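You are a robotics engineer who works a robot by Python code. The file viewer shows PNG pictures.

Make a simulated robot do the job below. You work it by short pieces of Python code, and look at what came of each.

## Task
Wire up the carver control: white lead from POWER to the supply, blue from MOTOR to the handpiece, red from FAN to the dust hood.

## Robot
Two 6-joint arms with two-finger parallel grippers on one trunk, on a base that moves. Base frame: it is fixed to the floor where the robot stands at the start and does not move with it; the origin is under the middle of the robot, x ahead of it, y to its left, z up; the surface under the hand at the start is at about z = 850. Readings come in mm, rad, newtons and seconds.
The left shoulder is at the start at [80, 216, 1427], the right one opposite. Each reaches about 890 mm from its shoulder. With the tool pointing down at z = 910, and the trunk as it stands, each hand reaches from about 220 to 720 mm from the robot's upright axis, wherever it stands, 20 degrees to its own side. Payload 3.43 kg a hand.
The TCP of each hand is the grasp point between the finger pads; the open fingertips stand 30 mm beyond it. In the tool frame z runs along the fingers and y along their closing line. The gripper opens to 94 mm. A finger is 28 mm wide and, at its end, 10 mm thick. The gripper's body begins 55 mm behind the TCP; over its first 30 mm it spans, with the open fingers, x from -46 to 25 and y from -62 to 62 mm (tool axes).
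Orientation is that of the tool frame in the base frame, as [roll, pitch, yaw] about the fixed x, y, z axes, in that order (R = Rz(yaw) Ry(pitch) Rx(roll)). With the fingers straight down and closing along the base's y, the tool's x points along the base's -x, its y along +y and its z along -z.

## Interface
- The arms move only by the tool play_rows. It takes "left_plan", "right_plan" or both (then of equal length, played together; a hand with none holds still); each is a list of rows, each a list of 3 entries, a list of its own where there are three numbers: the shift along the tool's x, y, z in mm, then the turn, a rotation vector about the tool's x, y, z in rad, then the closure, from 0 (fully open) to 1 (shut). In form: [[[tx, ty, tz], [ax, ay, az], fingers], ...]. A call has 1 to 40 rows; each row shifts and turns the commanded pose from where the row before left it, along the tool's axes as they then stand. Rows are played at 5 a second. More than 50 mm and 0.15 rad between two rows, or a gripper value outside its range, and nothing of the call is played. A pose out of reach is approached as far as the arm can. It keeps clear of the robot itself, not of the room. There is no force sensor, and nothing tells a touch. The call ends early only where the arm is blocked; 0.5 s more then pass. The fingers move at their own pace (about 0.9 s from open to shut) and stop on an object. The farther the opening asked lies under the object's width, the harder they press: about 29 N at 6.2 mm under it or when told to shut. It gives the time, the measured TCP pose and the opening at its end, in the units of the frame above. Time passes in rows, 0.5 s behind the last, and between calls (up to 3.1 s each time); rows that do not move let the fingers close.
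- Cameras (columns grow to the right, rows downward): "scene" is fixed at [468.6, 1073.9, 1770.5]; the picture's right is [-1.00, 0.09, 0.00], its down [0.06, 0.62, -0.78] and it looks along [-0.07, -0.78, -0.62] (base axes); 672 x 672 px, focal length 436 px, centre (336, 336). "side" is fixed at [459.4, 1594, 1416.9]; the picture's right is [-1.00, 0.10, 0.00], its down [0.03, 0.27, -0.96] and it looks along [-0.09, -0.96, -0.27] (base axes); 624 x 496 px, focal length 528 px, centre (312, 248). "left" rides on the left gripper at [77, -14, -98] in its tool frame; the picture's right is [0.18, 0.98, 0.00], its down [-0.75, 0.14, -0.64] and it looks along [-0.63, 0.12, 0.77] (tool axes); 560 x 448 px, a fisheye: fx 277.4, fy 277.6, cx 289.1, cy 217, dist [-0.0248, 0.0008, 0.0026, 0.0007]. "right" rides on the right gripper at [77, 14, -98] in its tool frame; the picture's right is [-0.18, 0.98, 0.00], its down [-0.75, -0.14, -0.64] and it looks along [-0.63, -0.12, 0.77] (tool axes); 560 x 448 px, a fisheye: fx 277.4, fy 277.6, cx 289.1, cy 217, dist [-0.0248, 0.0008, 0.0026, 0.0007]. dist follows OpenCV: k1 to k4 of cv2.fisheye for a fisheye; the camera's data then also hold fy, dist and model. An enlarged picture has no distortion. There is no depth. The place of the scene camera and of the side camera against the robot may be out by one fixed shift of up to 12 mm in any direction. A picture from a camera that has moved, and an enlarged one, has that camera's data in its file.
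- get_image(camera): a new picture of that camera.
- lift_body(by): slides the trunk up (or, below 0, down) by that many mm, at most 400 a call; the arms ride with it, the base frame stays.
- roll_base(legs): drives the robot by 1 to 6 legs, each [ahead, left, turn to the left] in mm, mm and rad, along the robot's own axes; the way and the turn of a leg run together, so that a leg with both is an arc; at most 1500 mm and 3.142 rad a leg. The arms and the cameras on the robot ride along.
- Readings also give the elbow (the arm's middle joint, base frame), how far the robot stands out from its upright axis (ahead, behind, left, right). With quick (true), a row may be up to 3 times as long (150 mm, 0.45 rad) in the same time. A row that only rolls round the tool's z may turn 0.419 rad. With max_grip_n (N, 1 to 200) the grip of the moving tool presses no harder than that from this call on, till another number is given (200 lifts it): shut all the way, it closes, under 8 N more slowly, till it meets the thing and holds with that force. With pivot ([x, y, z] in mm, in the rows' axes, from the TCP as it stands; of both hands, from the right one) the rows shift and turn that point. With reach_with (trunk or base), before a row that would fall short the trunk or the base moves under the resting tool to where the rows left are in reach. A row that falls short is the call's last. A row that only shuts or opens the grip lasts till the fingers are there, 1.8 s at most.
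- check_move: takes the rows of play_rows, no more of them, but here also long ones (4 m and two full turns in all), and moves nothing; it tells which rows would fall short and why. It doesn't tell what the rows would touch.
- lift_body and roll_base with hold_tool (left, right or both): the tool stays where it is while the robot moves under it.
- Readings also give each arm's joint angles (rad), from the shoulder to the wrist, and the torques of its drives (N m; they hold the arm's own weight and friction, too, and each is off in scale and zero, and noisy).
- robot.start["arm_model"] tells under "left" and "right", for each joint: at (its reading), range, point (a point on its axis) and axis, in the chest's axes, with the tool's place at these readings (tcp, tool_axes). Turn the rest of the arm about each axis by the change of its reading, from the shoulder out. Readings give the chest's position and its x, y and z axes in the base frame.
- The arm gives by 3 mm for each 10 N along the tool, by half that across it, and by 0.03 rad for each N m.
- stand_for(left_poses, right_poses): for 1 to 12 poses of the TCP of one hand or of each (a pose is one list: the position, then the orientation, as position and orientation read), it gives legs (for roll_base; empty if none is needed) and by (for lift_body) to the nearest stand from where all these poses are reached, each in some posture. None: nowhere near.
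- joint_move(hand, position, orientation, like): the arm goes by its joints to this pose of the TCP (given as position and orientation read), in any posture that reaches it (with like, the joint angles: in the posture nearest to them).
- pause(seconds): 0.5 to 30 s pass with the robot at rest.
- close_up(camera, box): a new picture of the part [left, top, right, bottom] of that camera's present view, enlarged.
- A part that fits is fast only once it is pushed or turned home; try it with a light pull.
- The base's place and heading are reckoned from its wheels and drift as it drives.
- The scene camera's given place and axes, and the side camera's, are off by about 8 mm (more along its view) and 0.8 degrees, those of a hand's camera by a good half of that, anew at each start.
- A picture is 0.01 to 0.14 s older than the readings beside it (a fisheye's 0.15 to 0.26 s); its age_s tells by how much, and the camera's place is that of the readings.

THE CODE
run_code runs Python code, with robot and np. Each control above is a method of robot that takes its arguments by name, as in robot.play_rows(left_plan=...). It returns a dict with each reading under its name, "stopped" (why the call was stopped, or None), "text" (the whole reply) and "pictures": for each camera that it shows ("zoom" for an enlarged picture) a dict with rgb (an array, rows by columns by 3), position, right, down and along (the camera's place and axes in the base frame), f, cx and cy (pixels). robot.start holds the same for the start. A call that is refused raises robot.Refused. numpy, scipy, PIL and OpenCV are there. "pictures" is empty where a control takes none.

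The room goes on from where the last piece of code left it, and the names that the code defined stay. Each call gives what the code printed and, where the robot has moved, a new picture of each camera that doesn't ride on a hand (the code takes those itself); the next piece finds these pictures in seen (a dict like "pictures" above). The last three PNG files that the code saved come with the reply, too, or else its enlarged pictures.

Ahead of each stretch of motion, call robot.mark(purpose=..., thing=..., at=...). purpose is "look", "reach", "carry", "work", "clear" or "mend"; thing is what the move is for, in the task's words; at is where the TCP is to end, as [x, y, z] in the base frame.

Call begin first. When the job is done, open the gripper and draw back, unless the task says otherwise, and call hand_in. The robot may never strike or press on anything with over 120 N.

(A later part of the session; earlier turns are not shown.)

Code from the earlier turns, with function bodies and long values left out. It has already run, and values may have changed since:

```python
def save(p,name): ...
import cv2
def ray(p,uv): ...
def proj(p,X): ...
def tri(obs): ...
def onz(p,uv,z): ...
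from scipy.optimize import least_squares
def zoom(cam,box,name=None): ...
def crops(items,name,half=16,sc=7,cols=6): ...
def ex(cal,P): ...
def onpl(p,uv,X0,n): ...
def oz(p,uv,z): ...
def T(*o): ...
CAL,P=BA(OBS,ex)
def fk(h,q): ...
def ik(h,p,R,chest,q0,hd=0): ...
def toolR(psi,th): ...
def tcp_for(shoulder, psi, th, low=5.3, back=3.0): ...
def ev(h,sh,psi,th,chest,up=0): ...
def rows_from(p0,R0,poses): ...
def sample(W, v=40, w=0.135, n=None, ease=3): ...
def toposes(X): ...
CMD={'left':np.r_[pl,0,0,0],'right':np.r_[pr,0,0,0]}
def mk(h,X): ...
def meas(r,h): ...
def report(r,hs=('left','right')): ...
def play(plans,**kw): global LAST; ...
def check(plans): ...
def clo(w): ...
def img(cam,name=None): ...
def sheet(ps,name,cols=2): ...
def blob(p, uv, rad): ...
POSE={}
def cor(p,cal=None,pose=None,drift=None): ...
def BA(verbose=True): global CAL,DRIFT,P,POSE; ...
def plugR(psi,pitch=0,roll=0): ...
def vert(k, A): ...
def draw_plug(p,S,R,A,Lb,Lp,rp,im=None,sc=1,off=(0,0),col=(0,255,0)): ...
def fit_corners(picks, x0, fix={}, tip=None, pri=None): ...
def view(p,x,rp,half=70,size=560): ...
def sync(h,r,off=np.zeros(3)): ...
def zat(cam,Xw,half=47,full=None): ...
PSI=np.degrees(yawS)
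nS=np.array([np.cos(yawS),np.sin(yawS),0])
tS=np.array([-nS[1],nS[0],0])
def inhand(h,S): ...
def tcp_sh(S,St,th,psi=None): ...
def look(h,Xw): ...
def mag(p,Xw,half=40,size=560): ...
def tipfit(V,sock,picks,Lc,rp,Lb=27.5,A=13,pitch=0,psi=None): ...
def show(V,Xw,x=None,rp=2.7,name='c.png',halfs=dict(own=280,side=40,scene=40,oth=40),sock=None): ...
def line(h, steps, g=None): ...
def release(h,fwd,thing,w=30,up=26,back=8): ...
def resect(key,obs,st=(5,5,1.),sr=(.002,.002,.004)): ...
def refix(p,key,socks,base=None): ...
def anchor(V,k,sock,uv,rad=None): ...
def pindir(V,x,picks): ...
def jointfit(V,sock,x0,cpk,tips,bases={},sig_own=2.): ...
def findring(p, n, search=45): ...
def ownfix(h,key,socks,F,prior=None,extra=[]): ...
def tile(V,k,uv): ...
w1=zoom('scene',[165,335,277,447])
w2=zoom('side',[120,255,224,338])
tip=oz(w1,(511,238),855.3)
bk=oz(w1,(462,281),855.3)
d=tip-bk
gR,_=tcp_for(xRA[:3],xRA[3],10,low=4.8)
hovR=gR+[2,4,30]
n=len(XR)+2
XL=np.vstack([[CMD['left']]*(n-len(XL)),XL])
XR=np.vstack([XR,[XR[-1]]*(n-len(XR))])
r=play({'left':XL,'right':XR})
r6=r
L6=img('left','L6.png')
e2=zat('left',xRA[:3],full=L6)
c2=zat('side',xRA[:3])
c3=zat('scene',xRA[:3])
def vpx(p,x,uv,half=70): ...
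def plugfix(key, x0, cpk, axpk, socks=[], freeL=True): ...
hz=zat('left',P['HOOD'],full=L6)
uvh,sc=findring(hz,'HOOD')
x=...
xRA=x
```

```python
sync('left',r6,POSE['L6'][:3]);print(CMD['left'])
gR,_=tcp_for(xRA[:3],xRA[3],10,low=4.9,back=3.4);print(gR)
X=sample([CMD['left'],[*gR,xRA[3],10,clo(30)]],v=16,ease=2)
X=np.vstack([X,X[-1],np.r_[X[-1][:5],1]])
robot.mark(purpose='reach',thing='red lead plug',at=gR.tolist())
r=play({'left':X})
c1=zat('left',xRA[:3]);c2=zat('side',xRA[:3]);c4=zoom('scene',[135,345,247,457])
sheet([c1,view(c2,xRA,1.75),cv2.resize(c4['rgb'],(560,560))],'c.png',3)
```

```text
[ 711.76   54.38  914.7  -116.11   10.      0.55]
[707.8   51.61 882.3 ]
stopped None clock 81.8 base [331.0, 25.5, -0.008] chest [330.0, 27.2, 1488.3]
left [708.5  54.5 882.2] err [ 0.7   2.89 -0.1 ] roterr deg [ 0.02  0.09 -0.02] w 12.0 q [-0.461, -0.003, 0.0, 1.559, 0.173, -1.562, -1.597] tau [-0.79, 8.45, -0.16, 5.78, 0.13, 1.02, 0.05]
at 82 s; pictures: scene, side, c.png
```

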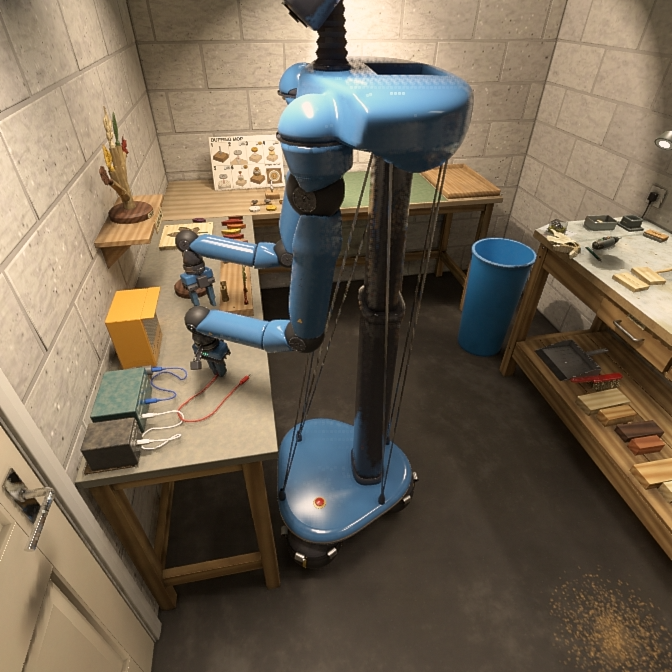

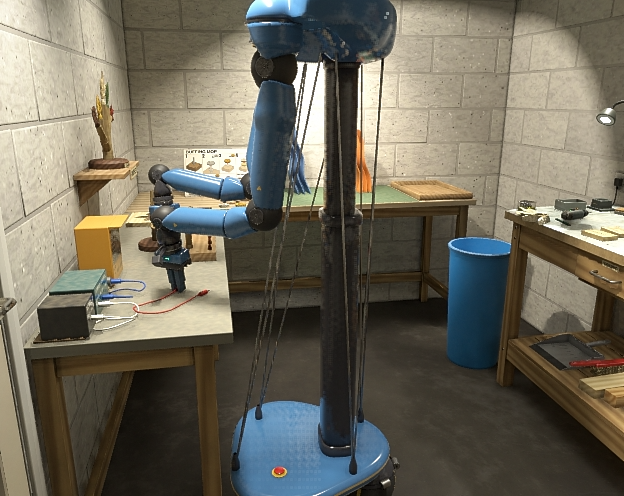

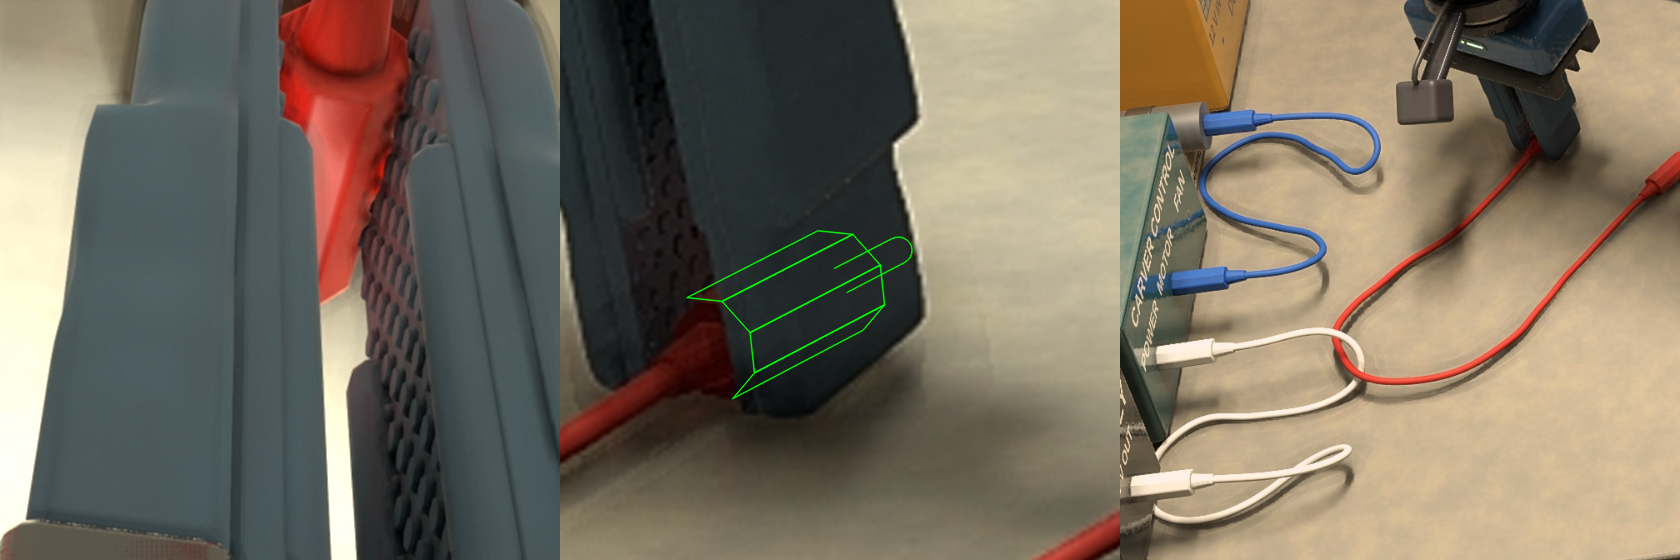

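```python
St=inhand('left',xRA[:3]);print(St)
pre=tcp_sh(P['FAN']-nS*19.1+[0,0,.5],St,10);print(pre)
c=CMD['left']
X=sample([c,[711,54,915,-110,10,1],[770,75,948,-55,10,1],[832,122,940,-6,10,1],[*pre,PSI,10,1]],w=0.125,v=30)
print(len(X));check({'left':X})
robot.mark(purpose='carry',thing='red lead plug to FAN',at=pre.tolist())
r=play({'left':X})
HR=dict(own=280,side=35,scene=35,oth=35)
V=look('left',P['FAN']-nS*8);show(V,P['FAN']-nS*8,sock='FAN',rp=1.75,halfs=HR)
```

```text
[-17.35   0.    30.55]
[851.44 132.06 916.53]
20
every row is in reach
stopped None clock 86.2 base [331.1, 25.5, -0.008] chest [330.5, 26.2, 1488.0]
left [854.  133.2 913.1] err [ 2.56  1.14 -3.43] roterr deg [-0.04  0.03 -0.  ] w 12.0 q [-0.269, 0.188, 0.0, 1.424, -0.063, -1.45, 0.365] tau [-0.65, 12.58, 0.1, 6.33, -0.16, 0.17, 0.13]
at 86 s; pictures: scene, side, own.png, c.png
```

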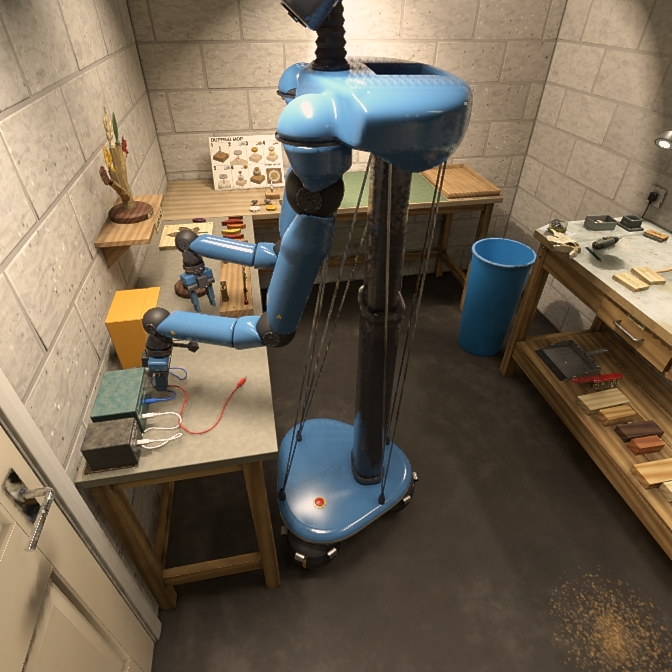

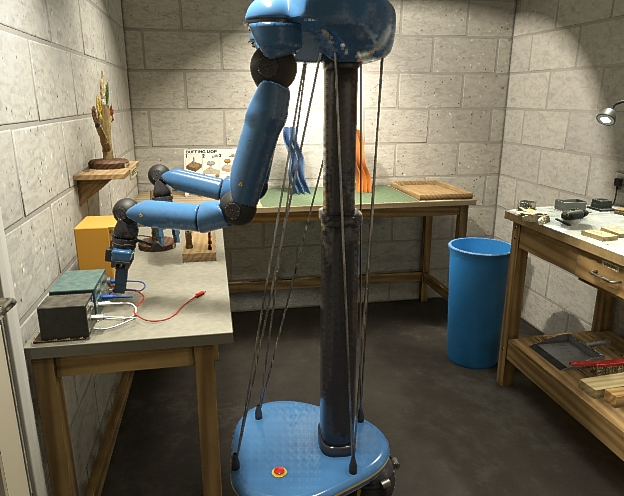

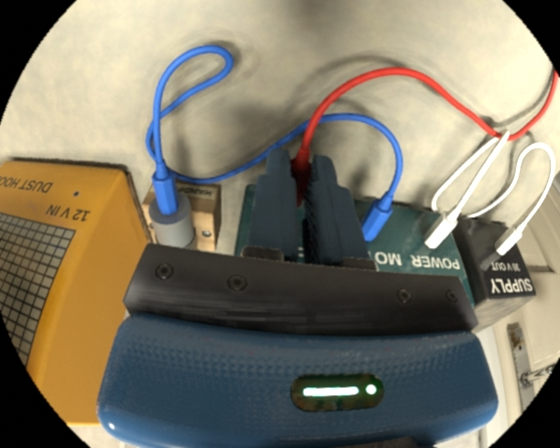

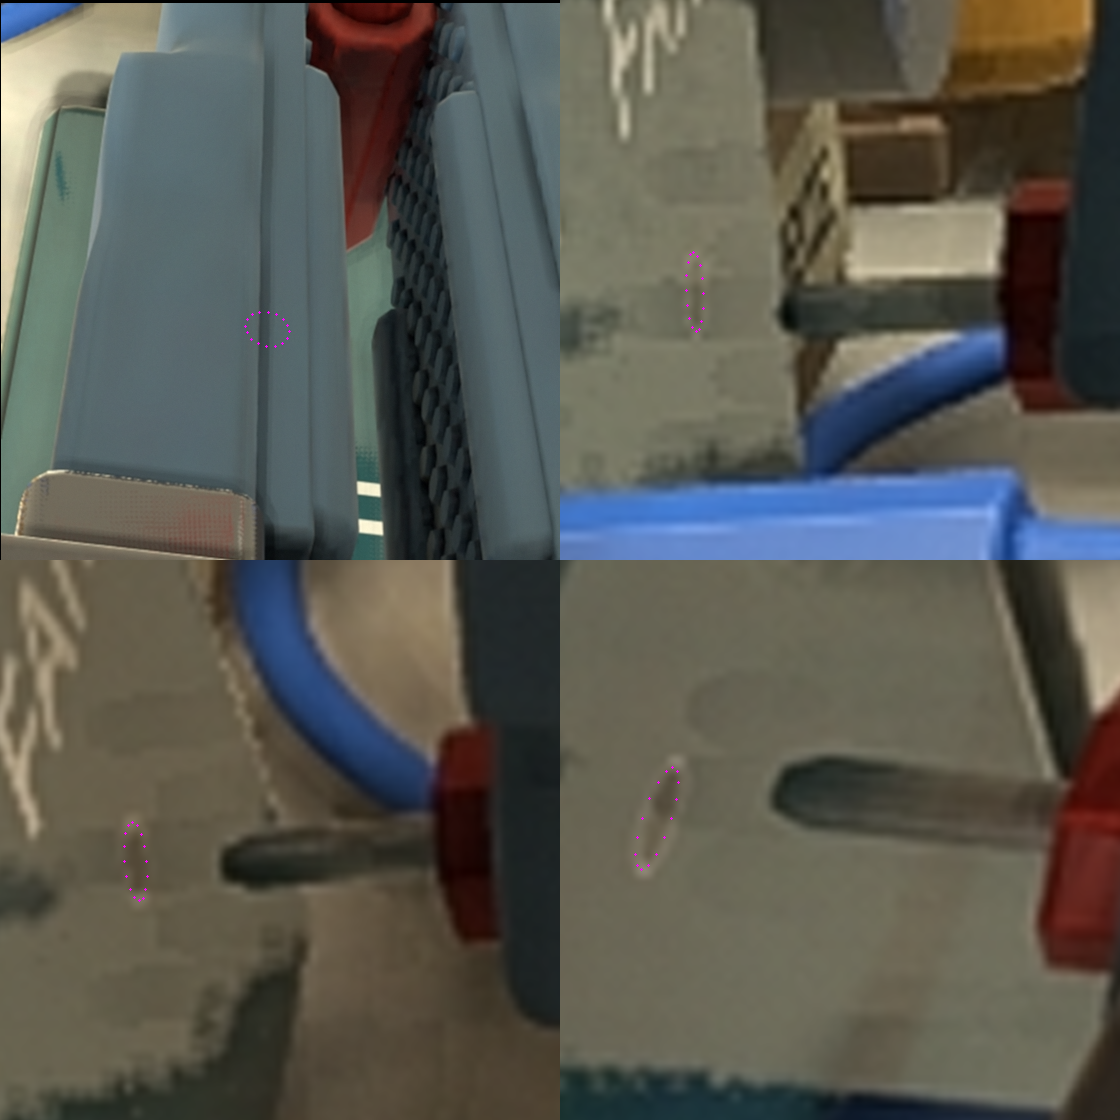

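```python
anchor(V,'oth','FAN',(100,257))
tips=dict(side=(248,310),scene=(250,301),oth=(261,232));bases=dict(side=(430,303),scene=(420,280),oth=(480,254))
x=tipfit(V,'FAN',tips,12.3,1.75)
x=pindir(V,x,bases)
show(V,P['FAN']-nS*8,x,1.75,sock='FAN',halfs=HR)
```

```text
anchor oth [ 0.41 -0.11]
tip centre [886.66 134.7  887.22] res [0.05 0.17 0.18] gap 4.431362060596337 left -0.5207903267341657 up -1.7411742841580917
  without side [ 4.45 -0.55 -1.72]
  without scene [ 4.5  -0.4  -1.79]
  without oth [ 4.28 -0.79 -1.86]
pin yaw off 0.33760056167101204 pitch 0.7413299231016196 [ 1.77 -1.42  0.73  0.17  0.25]
at 86 s; pictures: c.png
```

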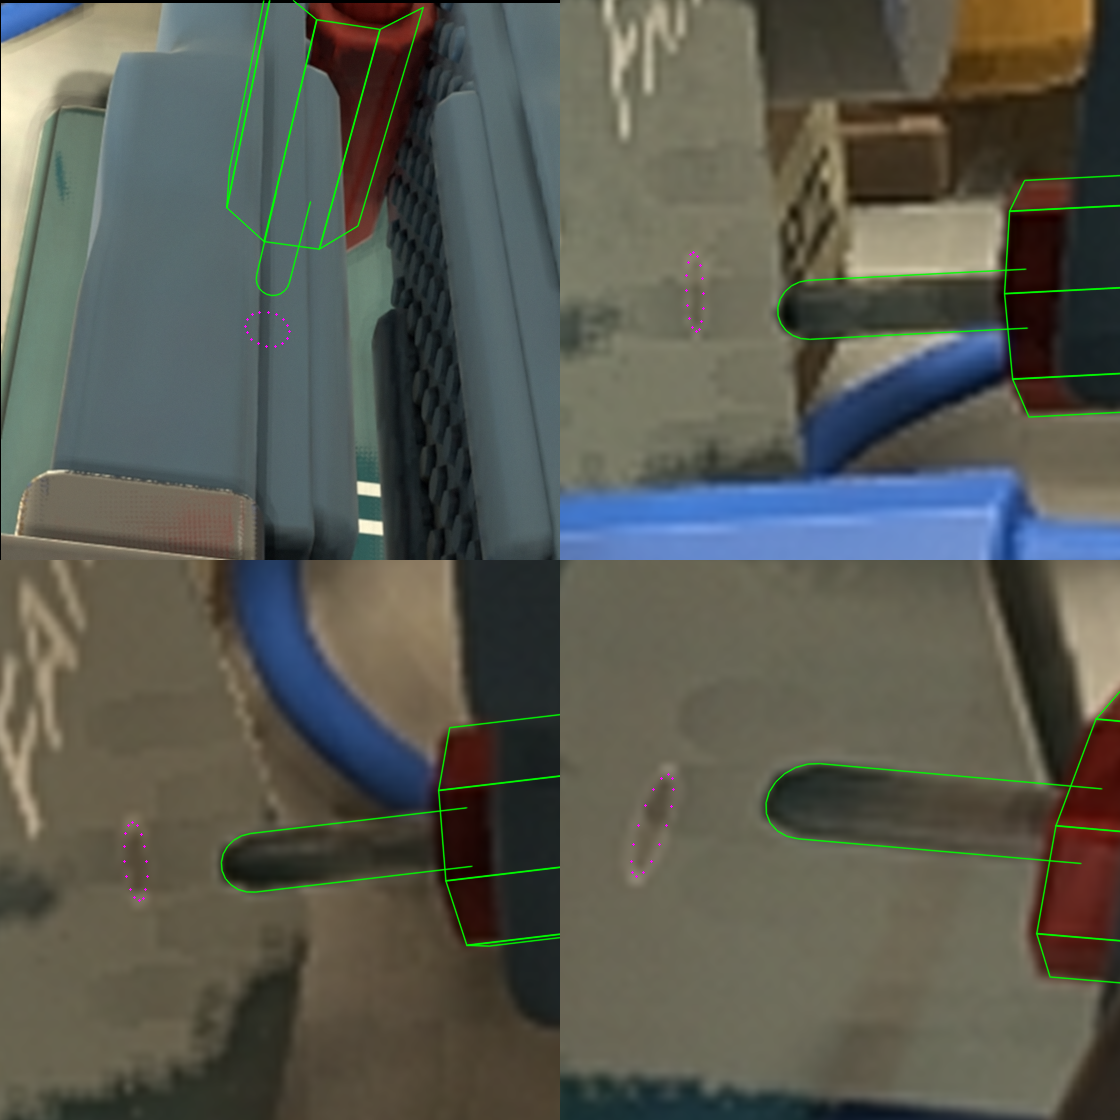

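```python
X=line('left',[(1.5,.5,1.75),(2.9,.5,1.75)])
robot.mark(purpose='carry',thing='red lead plug to FAN',at=X[-1][:3].tolist())
r=play({'left':X})
x1=x.copy();x1[:3]+=nS*2.9+tS*.5+[0,0,1.75]
V=look('left',P['FAN']-nS*8);show(V,P['FAN']-nS*8,x1,sock='FAN',rp=1.75,halfs=HR)
```

```text
stopped None clock 86.9 base [331.0, 25.5, -0.008] chest [330.7, 26.2, 1488.0]
left [856.5 133.  915.2] err [ 2.22  0.18 -3.08] roterr deg [-0.04  0.03 -0.  ] w 12.0 q [-0.264, 0.194, 0.0, 1.424, -0.061, -1.454, 0.36] tau [-0.12, 12.19, 0.06, 6.24, -0.14, 0.02, 0.02]
at 87 s; pictures: scene, side, own.png, c.png
```

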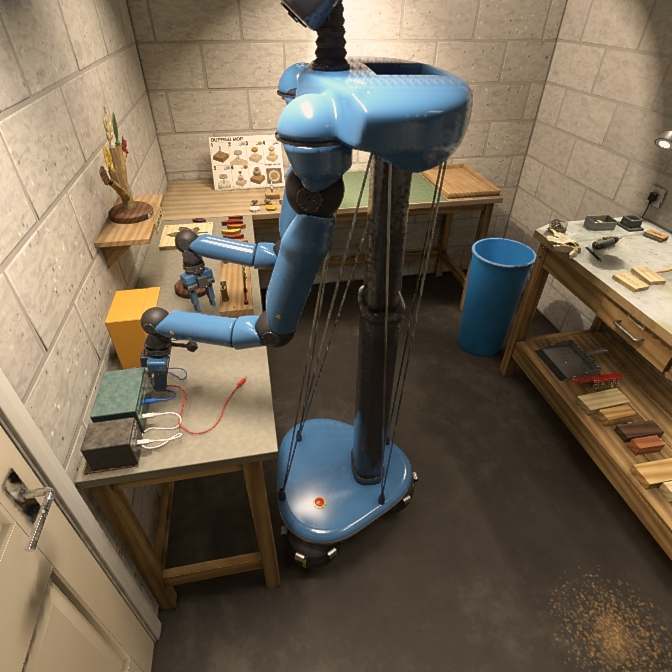

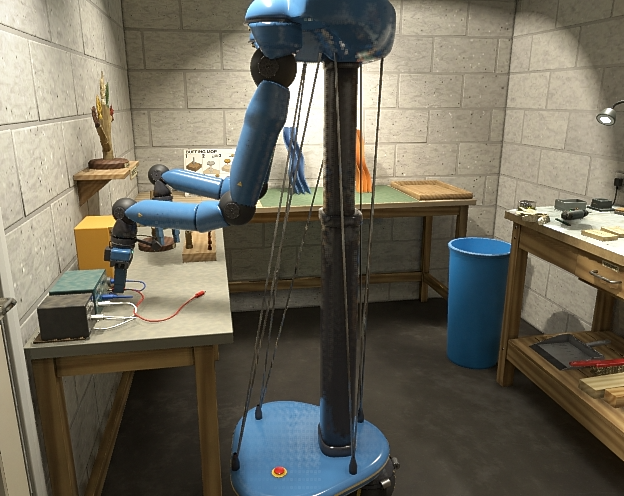

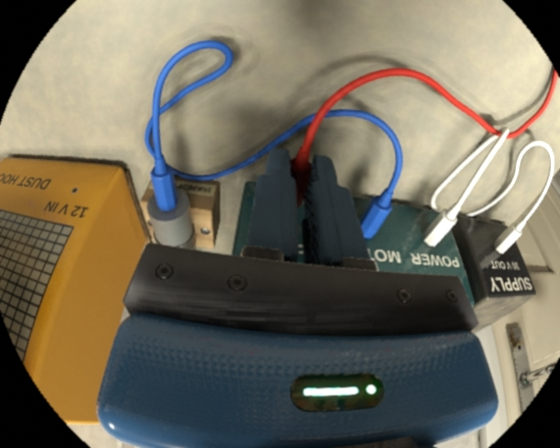

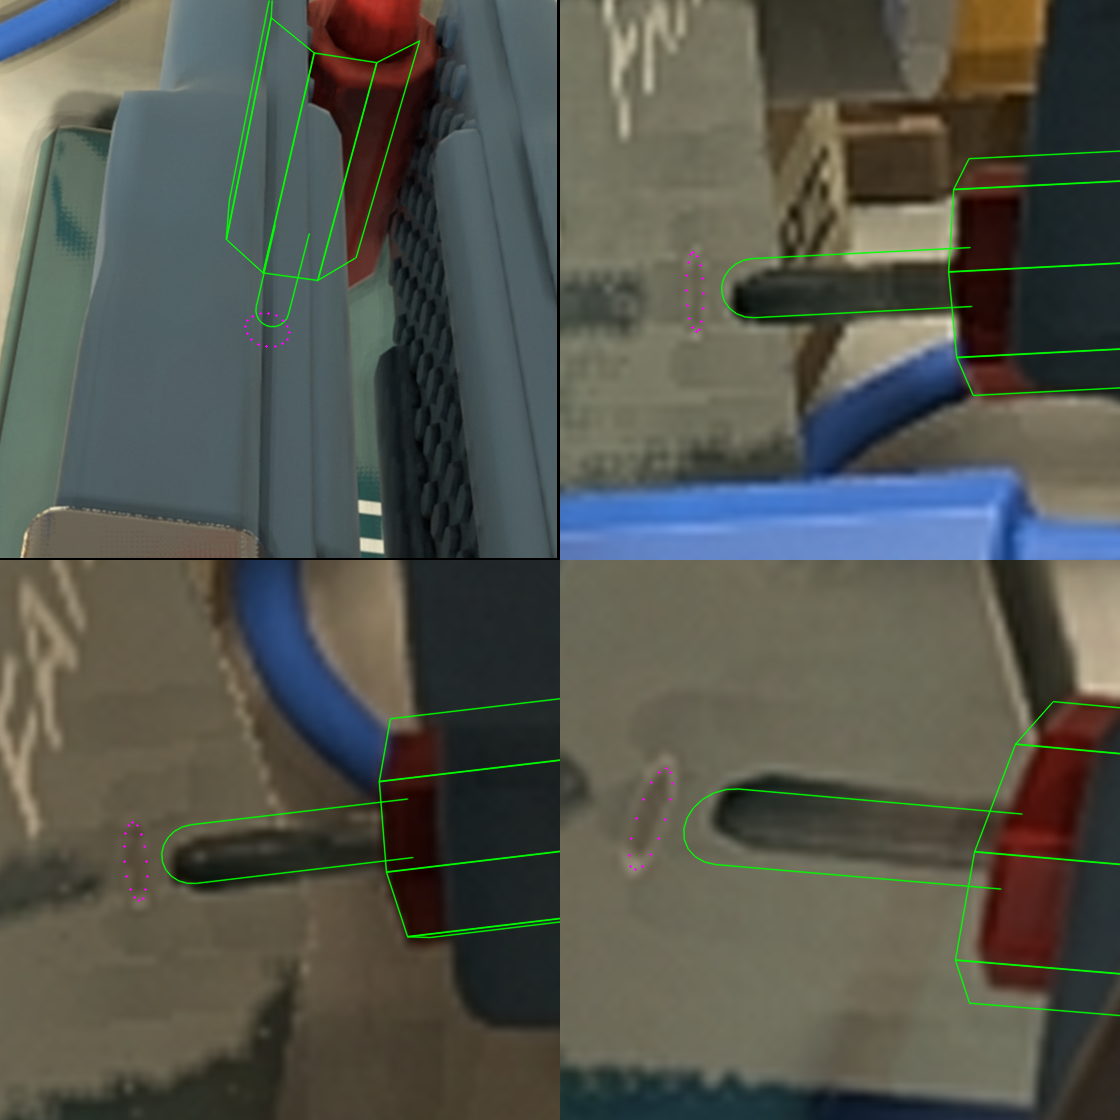

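```python
anchor(V,'oth','FAN',(90,254))
x=tipfit(V,'FAN',dict(side=(198,296),scene=(201,302),oth=(205,251)),12.3,1.75)
e=x[:3]-P['FAN'];D=-(e@nS);l,u=-(e@tS),-e[2];print(D,l,u)
assert abs(l)<1 and abs(u)<1.2
X=line('left',[(a,l,u) for a in (1,2.8,5.5,9,13,D+1,D+4.5,D+8,D+10.8)])
robot.mark(purpose='work',thing='red lead plug into FAN',at=(CMD['left'][:3]+nS*D).tolist())
r=play({'left':X})
V=look('left',P['FAN']-nS*3)
xh=np.r_[P['FAN'],PSI,0,0,13,27.5,12.3];show(V,P['FAN']-nS*3,xh,1.75,sock='FAN',halfs=HR)
```

```text
anchor oth [-0.06 -0.57]
tip centre [888.79 135.83 888.41] res [0.38 0.32 0.7 ] gap 2.2084572595698786 left 0.4101607360094977 up -0.548965285073109
  without side [ 2.38  0.36 -0.64]
  without scene [ 2.34  0.54 -0.63]
  without oth [ 1.88  0.33 -0.42]
16.258457259569926 -0.41016073600949765 0.548965285073109
stopped None clock 89.0 base [330.8, 25.4, -0.008] chest [326.2, 25.0, 1487.9]
left [873.6 134.1 916.7] err [-7.67 -0.73 -2.13] roterr deg [-0.23  0.93 -0.25] w 12.0 q [-0.243, 0.258, 0.0, 1.335, -0.047, -1.445, 0.335] tau [4.17, 21.39, 0.07, 9.46, -2.21, 3.47, 0.1]
at 89 s; pictures: scene, side, own.png, c.png
```

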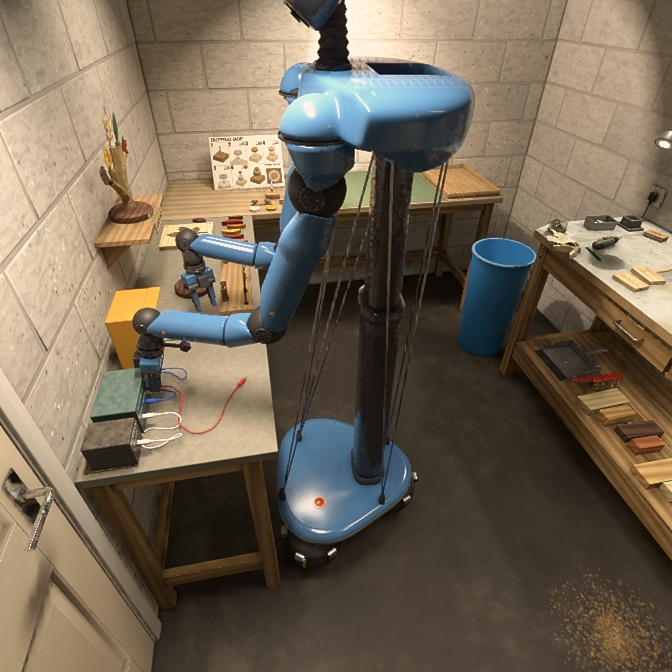

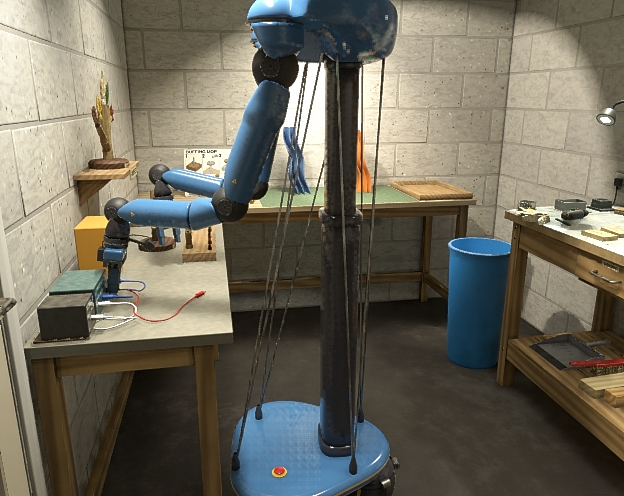

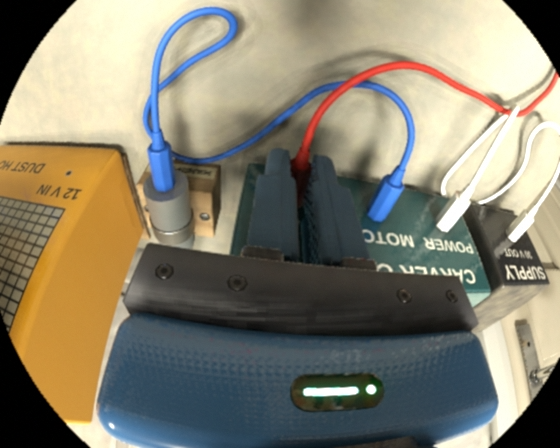

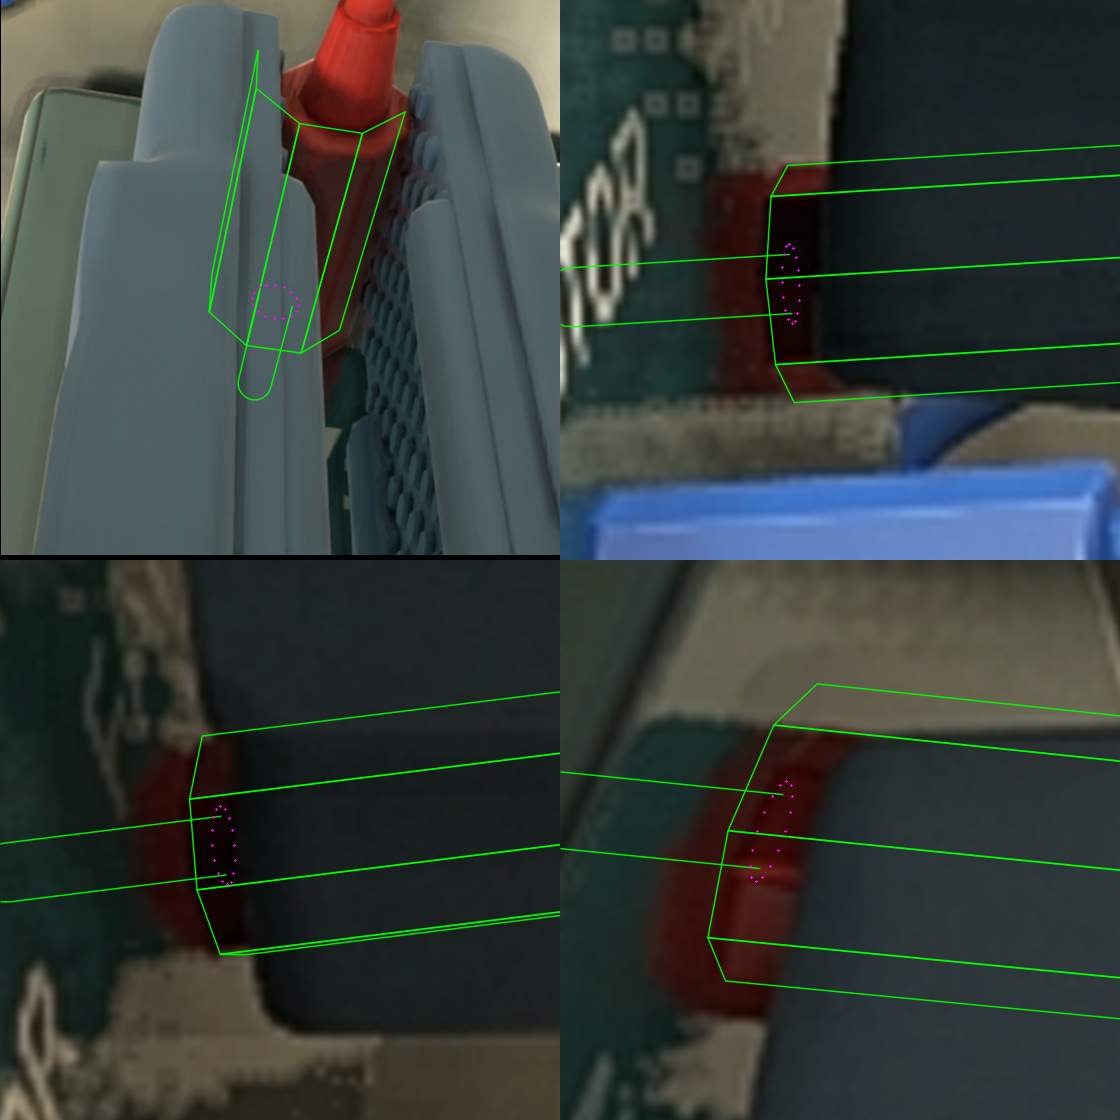

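```python
X=line('left',[(a,0,0) for a in (-5.5,-11,-14.3)])
robot.mark(purpose='work',thing='red lead plug, light pull at FAN',at=(X[-1][:3]+nS*3.5).tolist())
r=play({'left':X})
V=look('left',P['FAN']-nS*3);show(V,P['FAN']-nS*3,xh,1.75,sock='FAN',halfs=HR)
w1=zoom('scene',[148,350,260,462]);w2=zoom('side',[108,262,212,345]);sheet([w1,w2],'w1.png')
```

```text
stopped None clock 89.8 base [331.6, 30.4, -0.005] chest [332.6, 27.1, 1488.4]
left [873.1 134.  916.2] err [ 6.08  0.45 -2.63] roterr deg [-0.13 -0.15 -0.02] w 12.0 q [-0.251, 0.229, 0.0, 1.379, -0.058, -1.44, 0.346] tau [-0.85, 9.98, 0.18, 6.46, -0.04, -1.27, 0.19]
at 90 s; pictures: scene, side, own.png, c.png, w1.png
```

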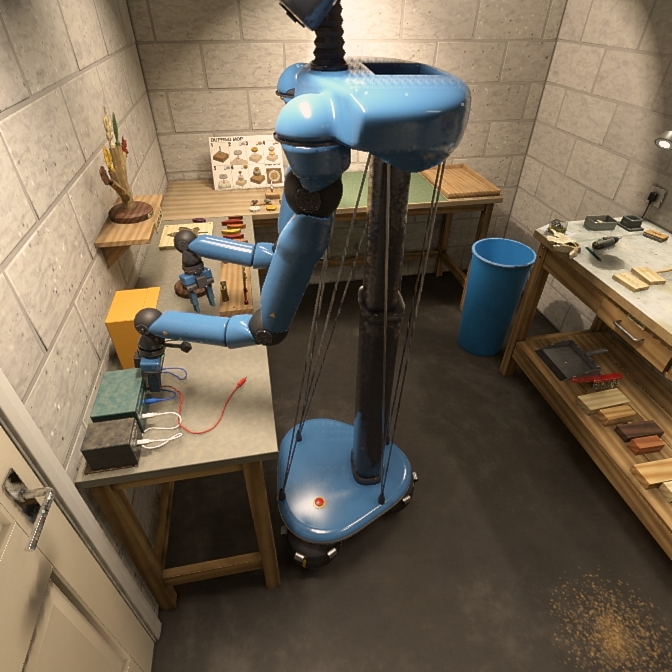

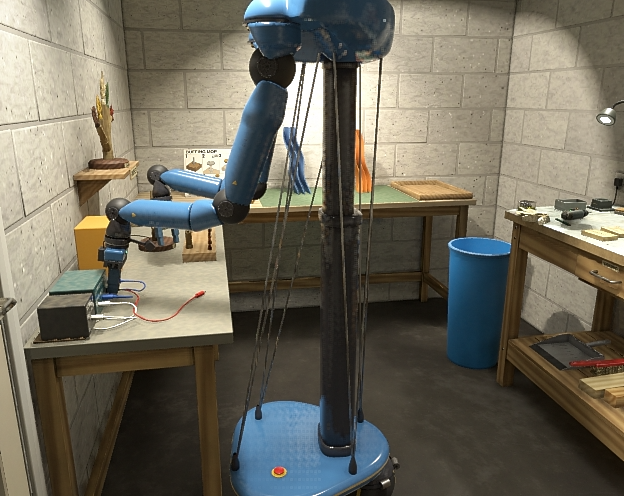

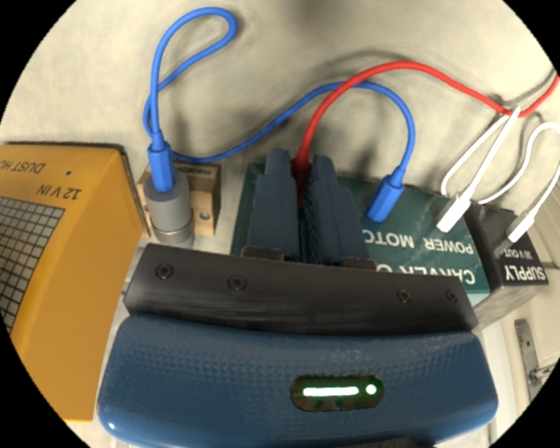

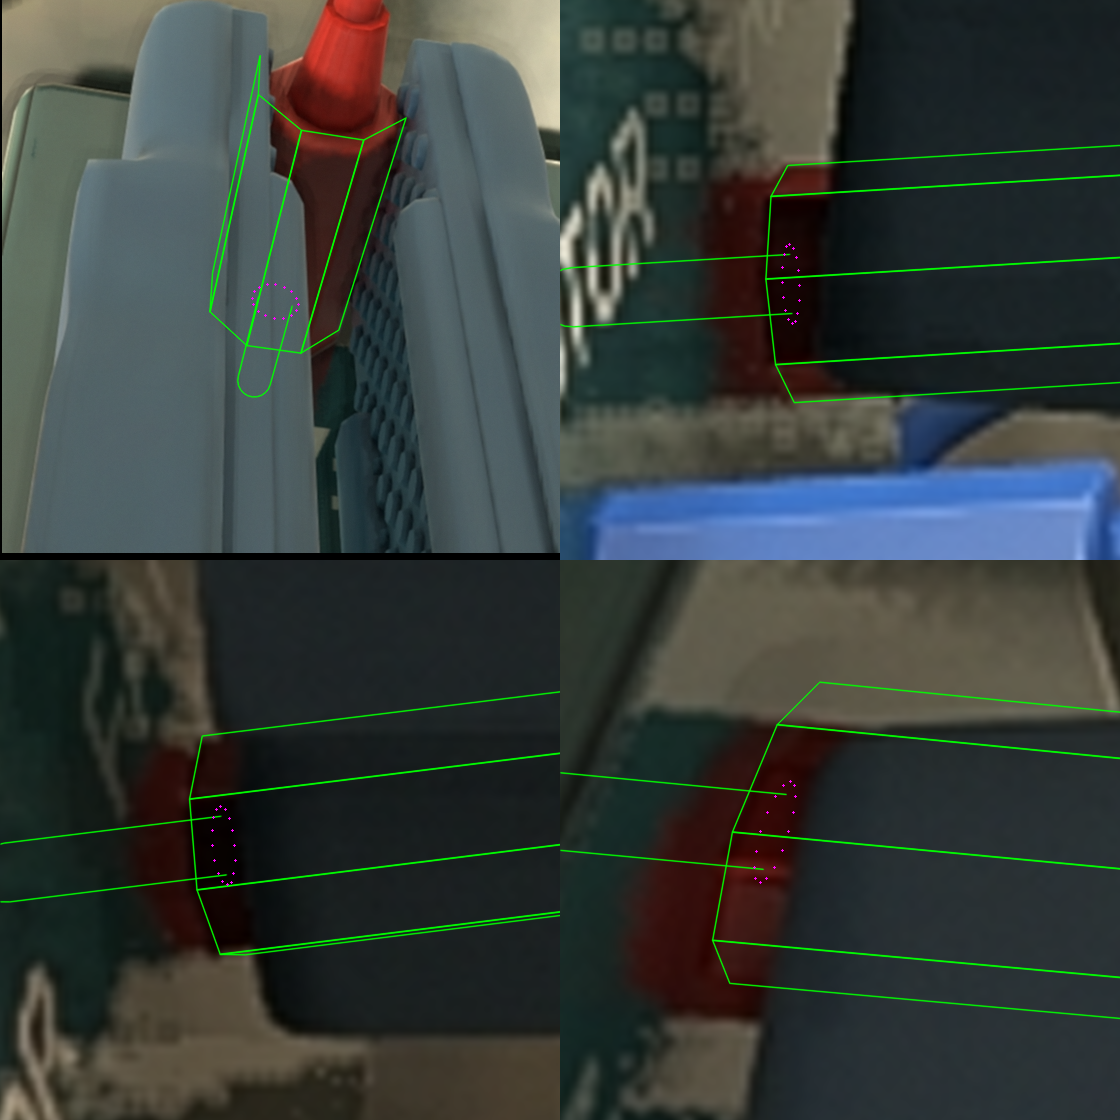

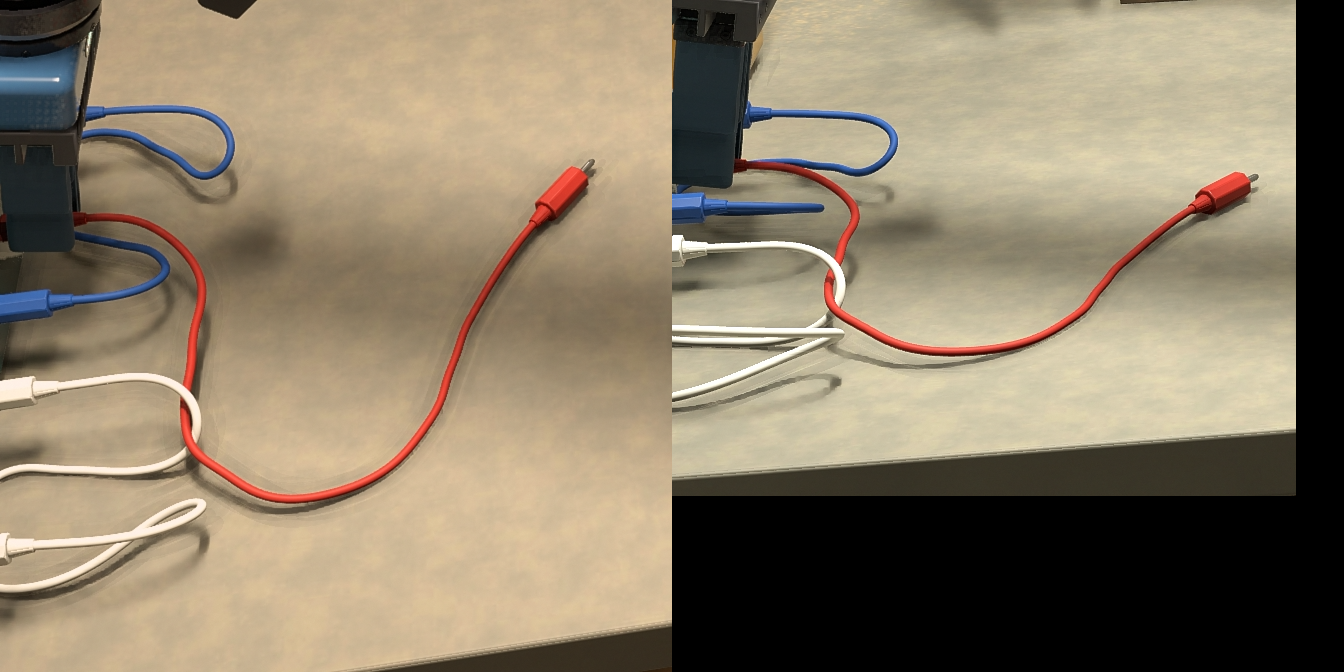

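```python
print(T((w1,(591,162)),(w2,(583,176))),T((w1,(545,211)),(w2,(532,200))))
tip=oz(w1,(591,162),855.3);bk=oz(w1,(545,211),855.3);d=tip-bk;print(tip,bk,np.linalg.norm(d))
xRB=np.r_[tip-d/np.linalg.norm(d)*12.3,np.degrees(np.arctan2(d[1],d[0])),0,0,13,27.5,12.3];print(xRB)
CMD['left'][2]-=2.7
r=release('left',3.5,'red lead plug at FAN')
gR,_=tcp_for(xRB[:3],xRB[3],28,low=5.2,back=2.7);hovR=gR+[3,5,28]
X=sample([CMD['left'],[805,130,958,-12,12,clo(34)],[700,125,950,-80,22,clo(40)],[*hovR,xRB[3],28,clo(40)]],w=0.135,v=36)
print(len(X));check({'left':X})
robot.mark(purpose='reach',thing='red lead, other plug',at=hovR.tolist())
r=play({'left':X});r7=r
L7=img('left','L7.png');e2=zat('left',xRB[:3]-plugR(xRB[3])[:,0]*8,full=L7);c2=zat('side',xRB[:3]);c3=zat('scene',xRB[:3])
sheet([e2,view(c2,xRB,1.75),view(c3,xRB,1.75)],'c.png',3)
```

```text
(array([623.04,  80.49, 855.64]), array([0.3, 0.3])) (array([643.95, 115.32, 856.84]), array([0.03, 0.03]))
[623.41  80.12 855.3 ] [644.23 113.72 855.3 ] 39.52616009573316
[ 629.89   90.57  855.3  -121.79    0.      0.     13.     27.5    12.3 ]
stopped None clock 91.3 base [329.4, 24.3, -0.001] chest [331.0, 27.5, 1487.6]
left [864.2 136.2 942.5] err [1.66 3.05 0.37] roterr deg [-0.17  0.25  0.04] w 29.9 q [-0.251, 0.211, 0.0, 1.485, -0.056, -1.536, 0.339] tau [-0.32, 12.73, 0.27, 6.25, -0.12, 0.17, 0.07]
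20
every row is in reach
stopped None clock 95.7 base [329.5, 24.3, -0.001] chest [331.1, 27.3, 1487.6]
left [650.3 123.2 912.2] err [2.06 2.85 1.04] roterr deg [-0.32  0.17 -0.1 ] w 39.5 q [-0.12, -0.173, 0.0, 1.758, 0.459, -1.782, -1.95] tau [-0.19, 5.72, 0.05, 6.09, 0.49, -0.36, 0.05]
at 96 s; pictures: scene, side, L7.png, c.png
```

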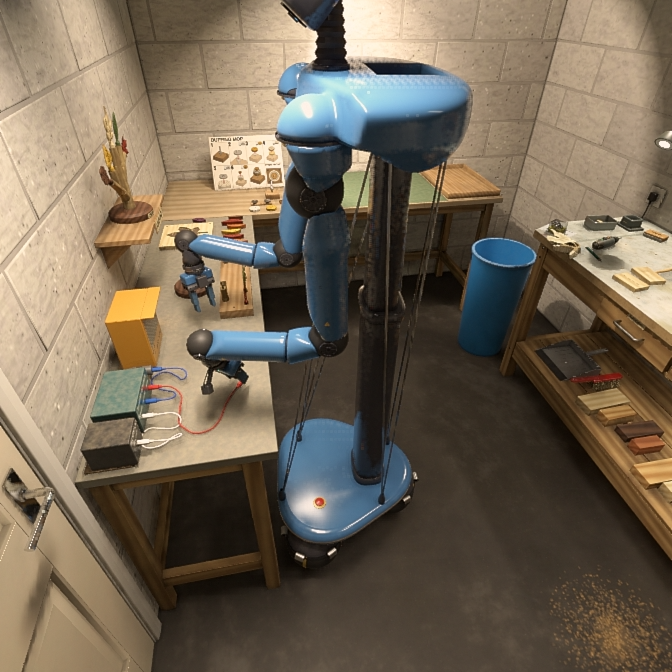

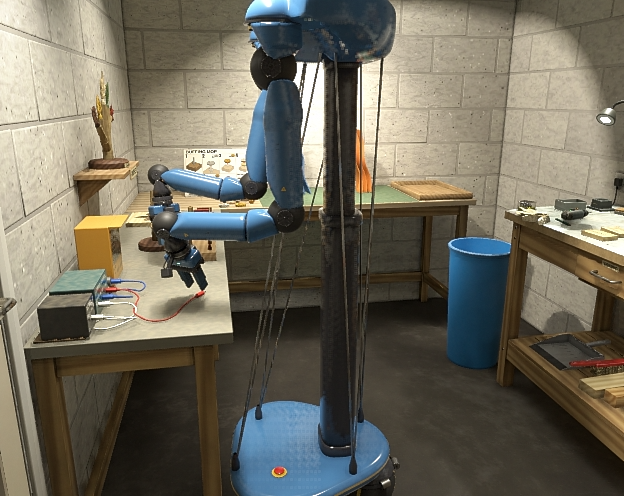

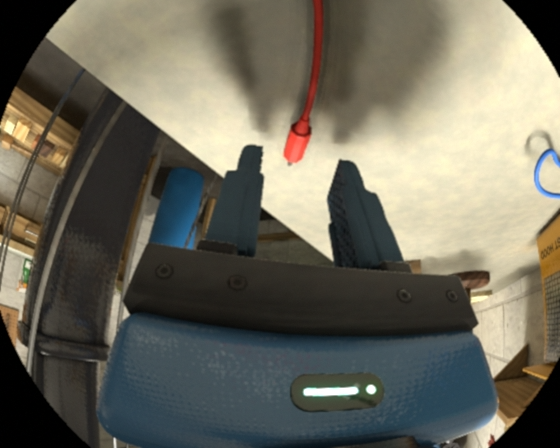

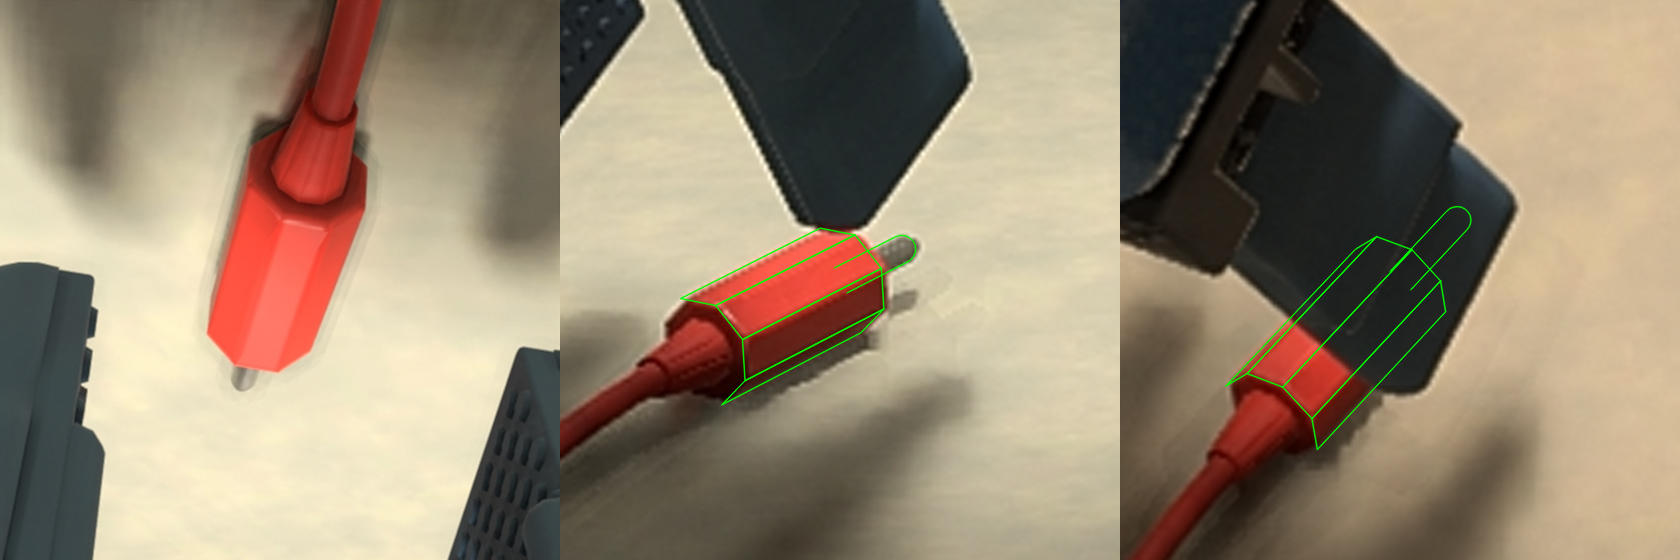

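```python
x=plugfix('L7',xRB,[(e2,2,0,(237,366)),(e2,1,0,(278,372)),(e2,3,0,(208,334)),(e2,0,0,(310,352)),(e2,2,1,(278,218)),(e2,1,1,(329,226)),(e2,0,1,(364,205))],
  [(e2,'c',(243,379)),(c2,'c',vpx(c2,xRB,(342,248))),(c2,-37.8,vpx(c2,xRB,(90,378))),(c3,-37.8,vpx(c3,xRB,(104,465)))],freeL=False)
p7,R7=meas(r7,'left');pt=p7+POSE['L7'][:3]
im=view(c2,xRB,1.75);off=proj(cor(c2),xRB[:3])-70
for t in[(13.6,-19.8,30),(13.6,-29.8,30),(-13.6,-29.8,30)]:
    uv=(proj(cor(c2),pt+R7@np.array(t))-off)*4;print(uv);cv2.circle(im,tuple(np.round(uv).astype(int).tolist()),3,(255,0,255),-1)
print(pt,CMD['left'])
sheet([draw_plug(e2,x[:3],plugR(*x[3:6]),13,27.5,x[8]+1.75,1.75),im],'c.png')
```

```text
L7 [-0.6  -3.04  0.47] [ 0.   -0.    0.03] plug [ 629.76   89.45  855.14 -121.87    0.44    0.04   13.     27.5    12.29] res [-0.4  0.6  0.  -0.1 -1.1 -0.3  0.4  0.2 -0.9  0.   0.7 -0.6 -0.3  0.4 -0.3  0.7  0.8 -0.4  0.5 -0.1  0.3 -0.6 -0.2  0.1 -0.1  0.3]
[220.93 201.91]
[287.44 214.82]
[403.51  54.24]
[649.7  120.16 912.67] [ 648.24  120.35  911.16 -121.79   28.      0.58]
at 96 s; pictures: c.png
```

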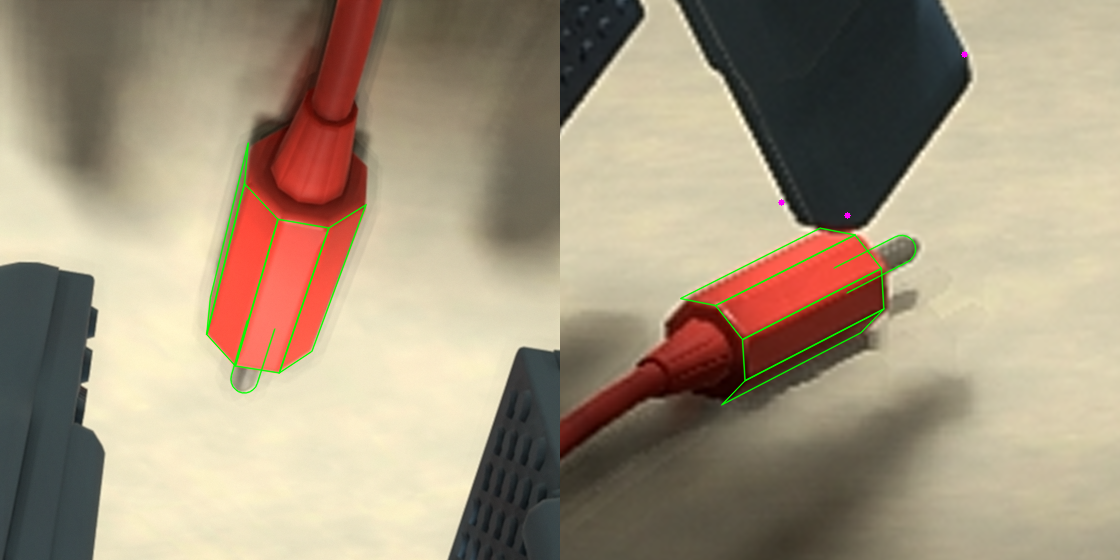

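```python
CMD['left'][:3]=[648.4,118.3,910.8];xRB=x
gR,_=tcp_for(xRB[:3],xRB[3],28,low=5.2,back=2.8);print(gR)
X=sample([CMD['left'],[*gR,xRB[3],28,clo(30)]],v=16,ease=2)
X=np.vstack([X,X[-1],np.r_[X[-1][:5],1]])
robot.mark(purpose='reach',thing='red lead, other plug',at=gR.tolist())
r=play({'left':X})
c1=zat('left',xRB[:3]-plugR(xRB[3])[:,0]*10);c2=zat('side',xRB[:3])
sheet([c1,view(c2,xRB,1.75)],'c.png',2)
```

```text
[645.2  114.29 883.  ]
stopped None clock 97.6 base [329.5, 24.3, -0.001] chest [331.2, 27.3, 1487.6]
left [646.6 116.9 883.2] err [1.4  2.61 0.2 ] roterr deg [-0.29  0.22  0.12] w 11.7 q [-0.141, -0.168, 0.0, 1.662, 0.454, -1.695, -1.97] tau [-0.33, 4.66, 0.15, 5.79, 0.32, -0.39, 0.1]
at 98 s; pictures: scene, side, c.png
```

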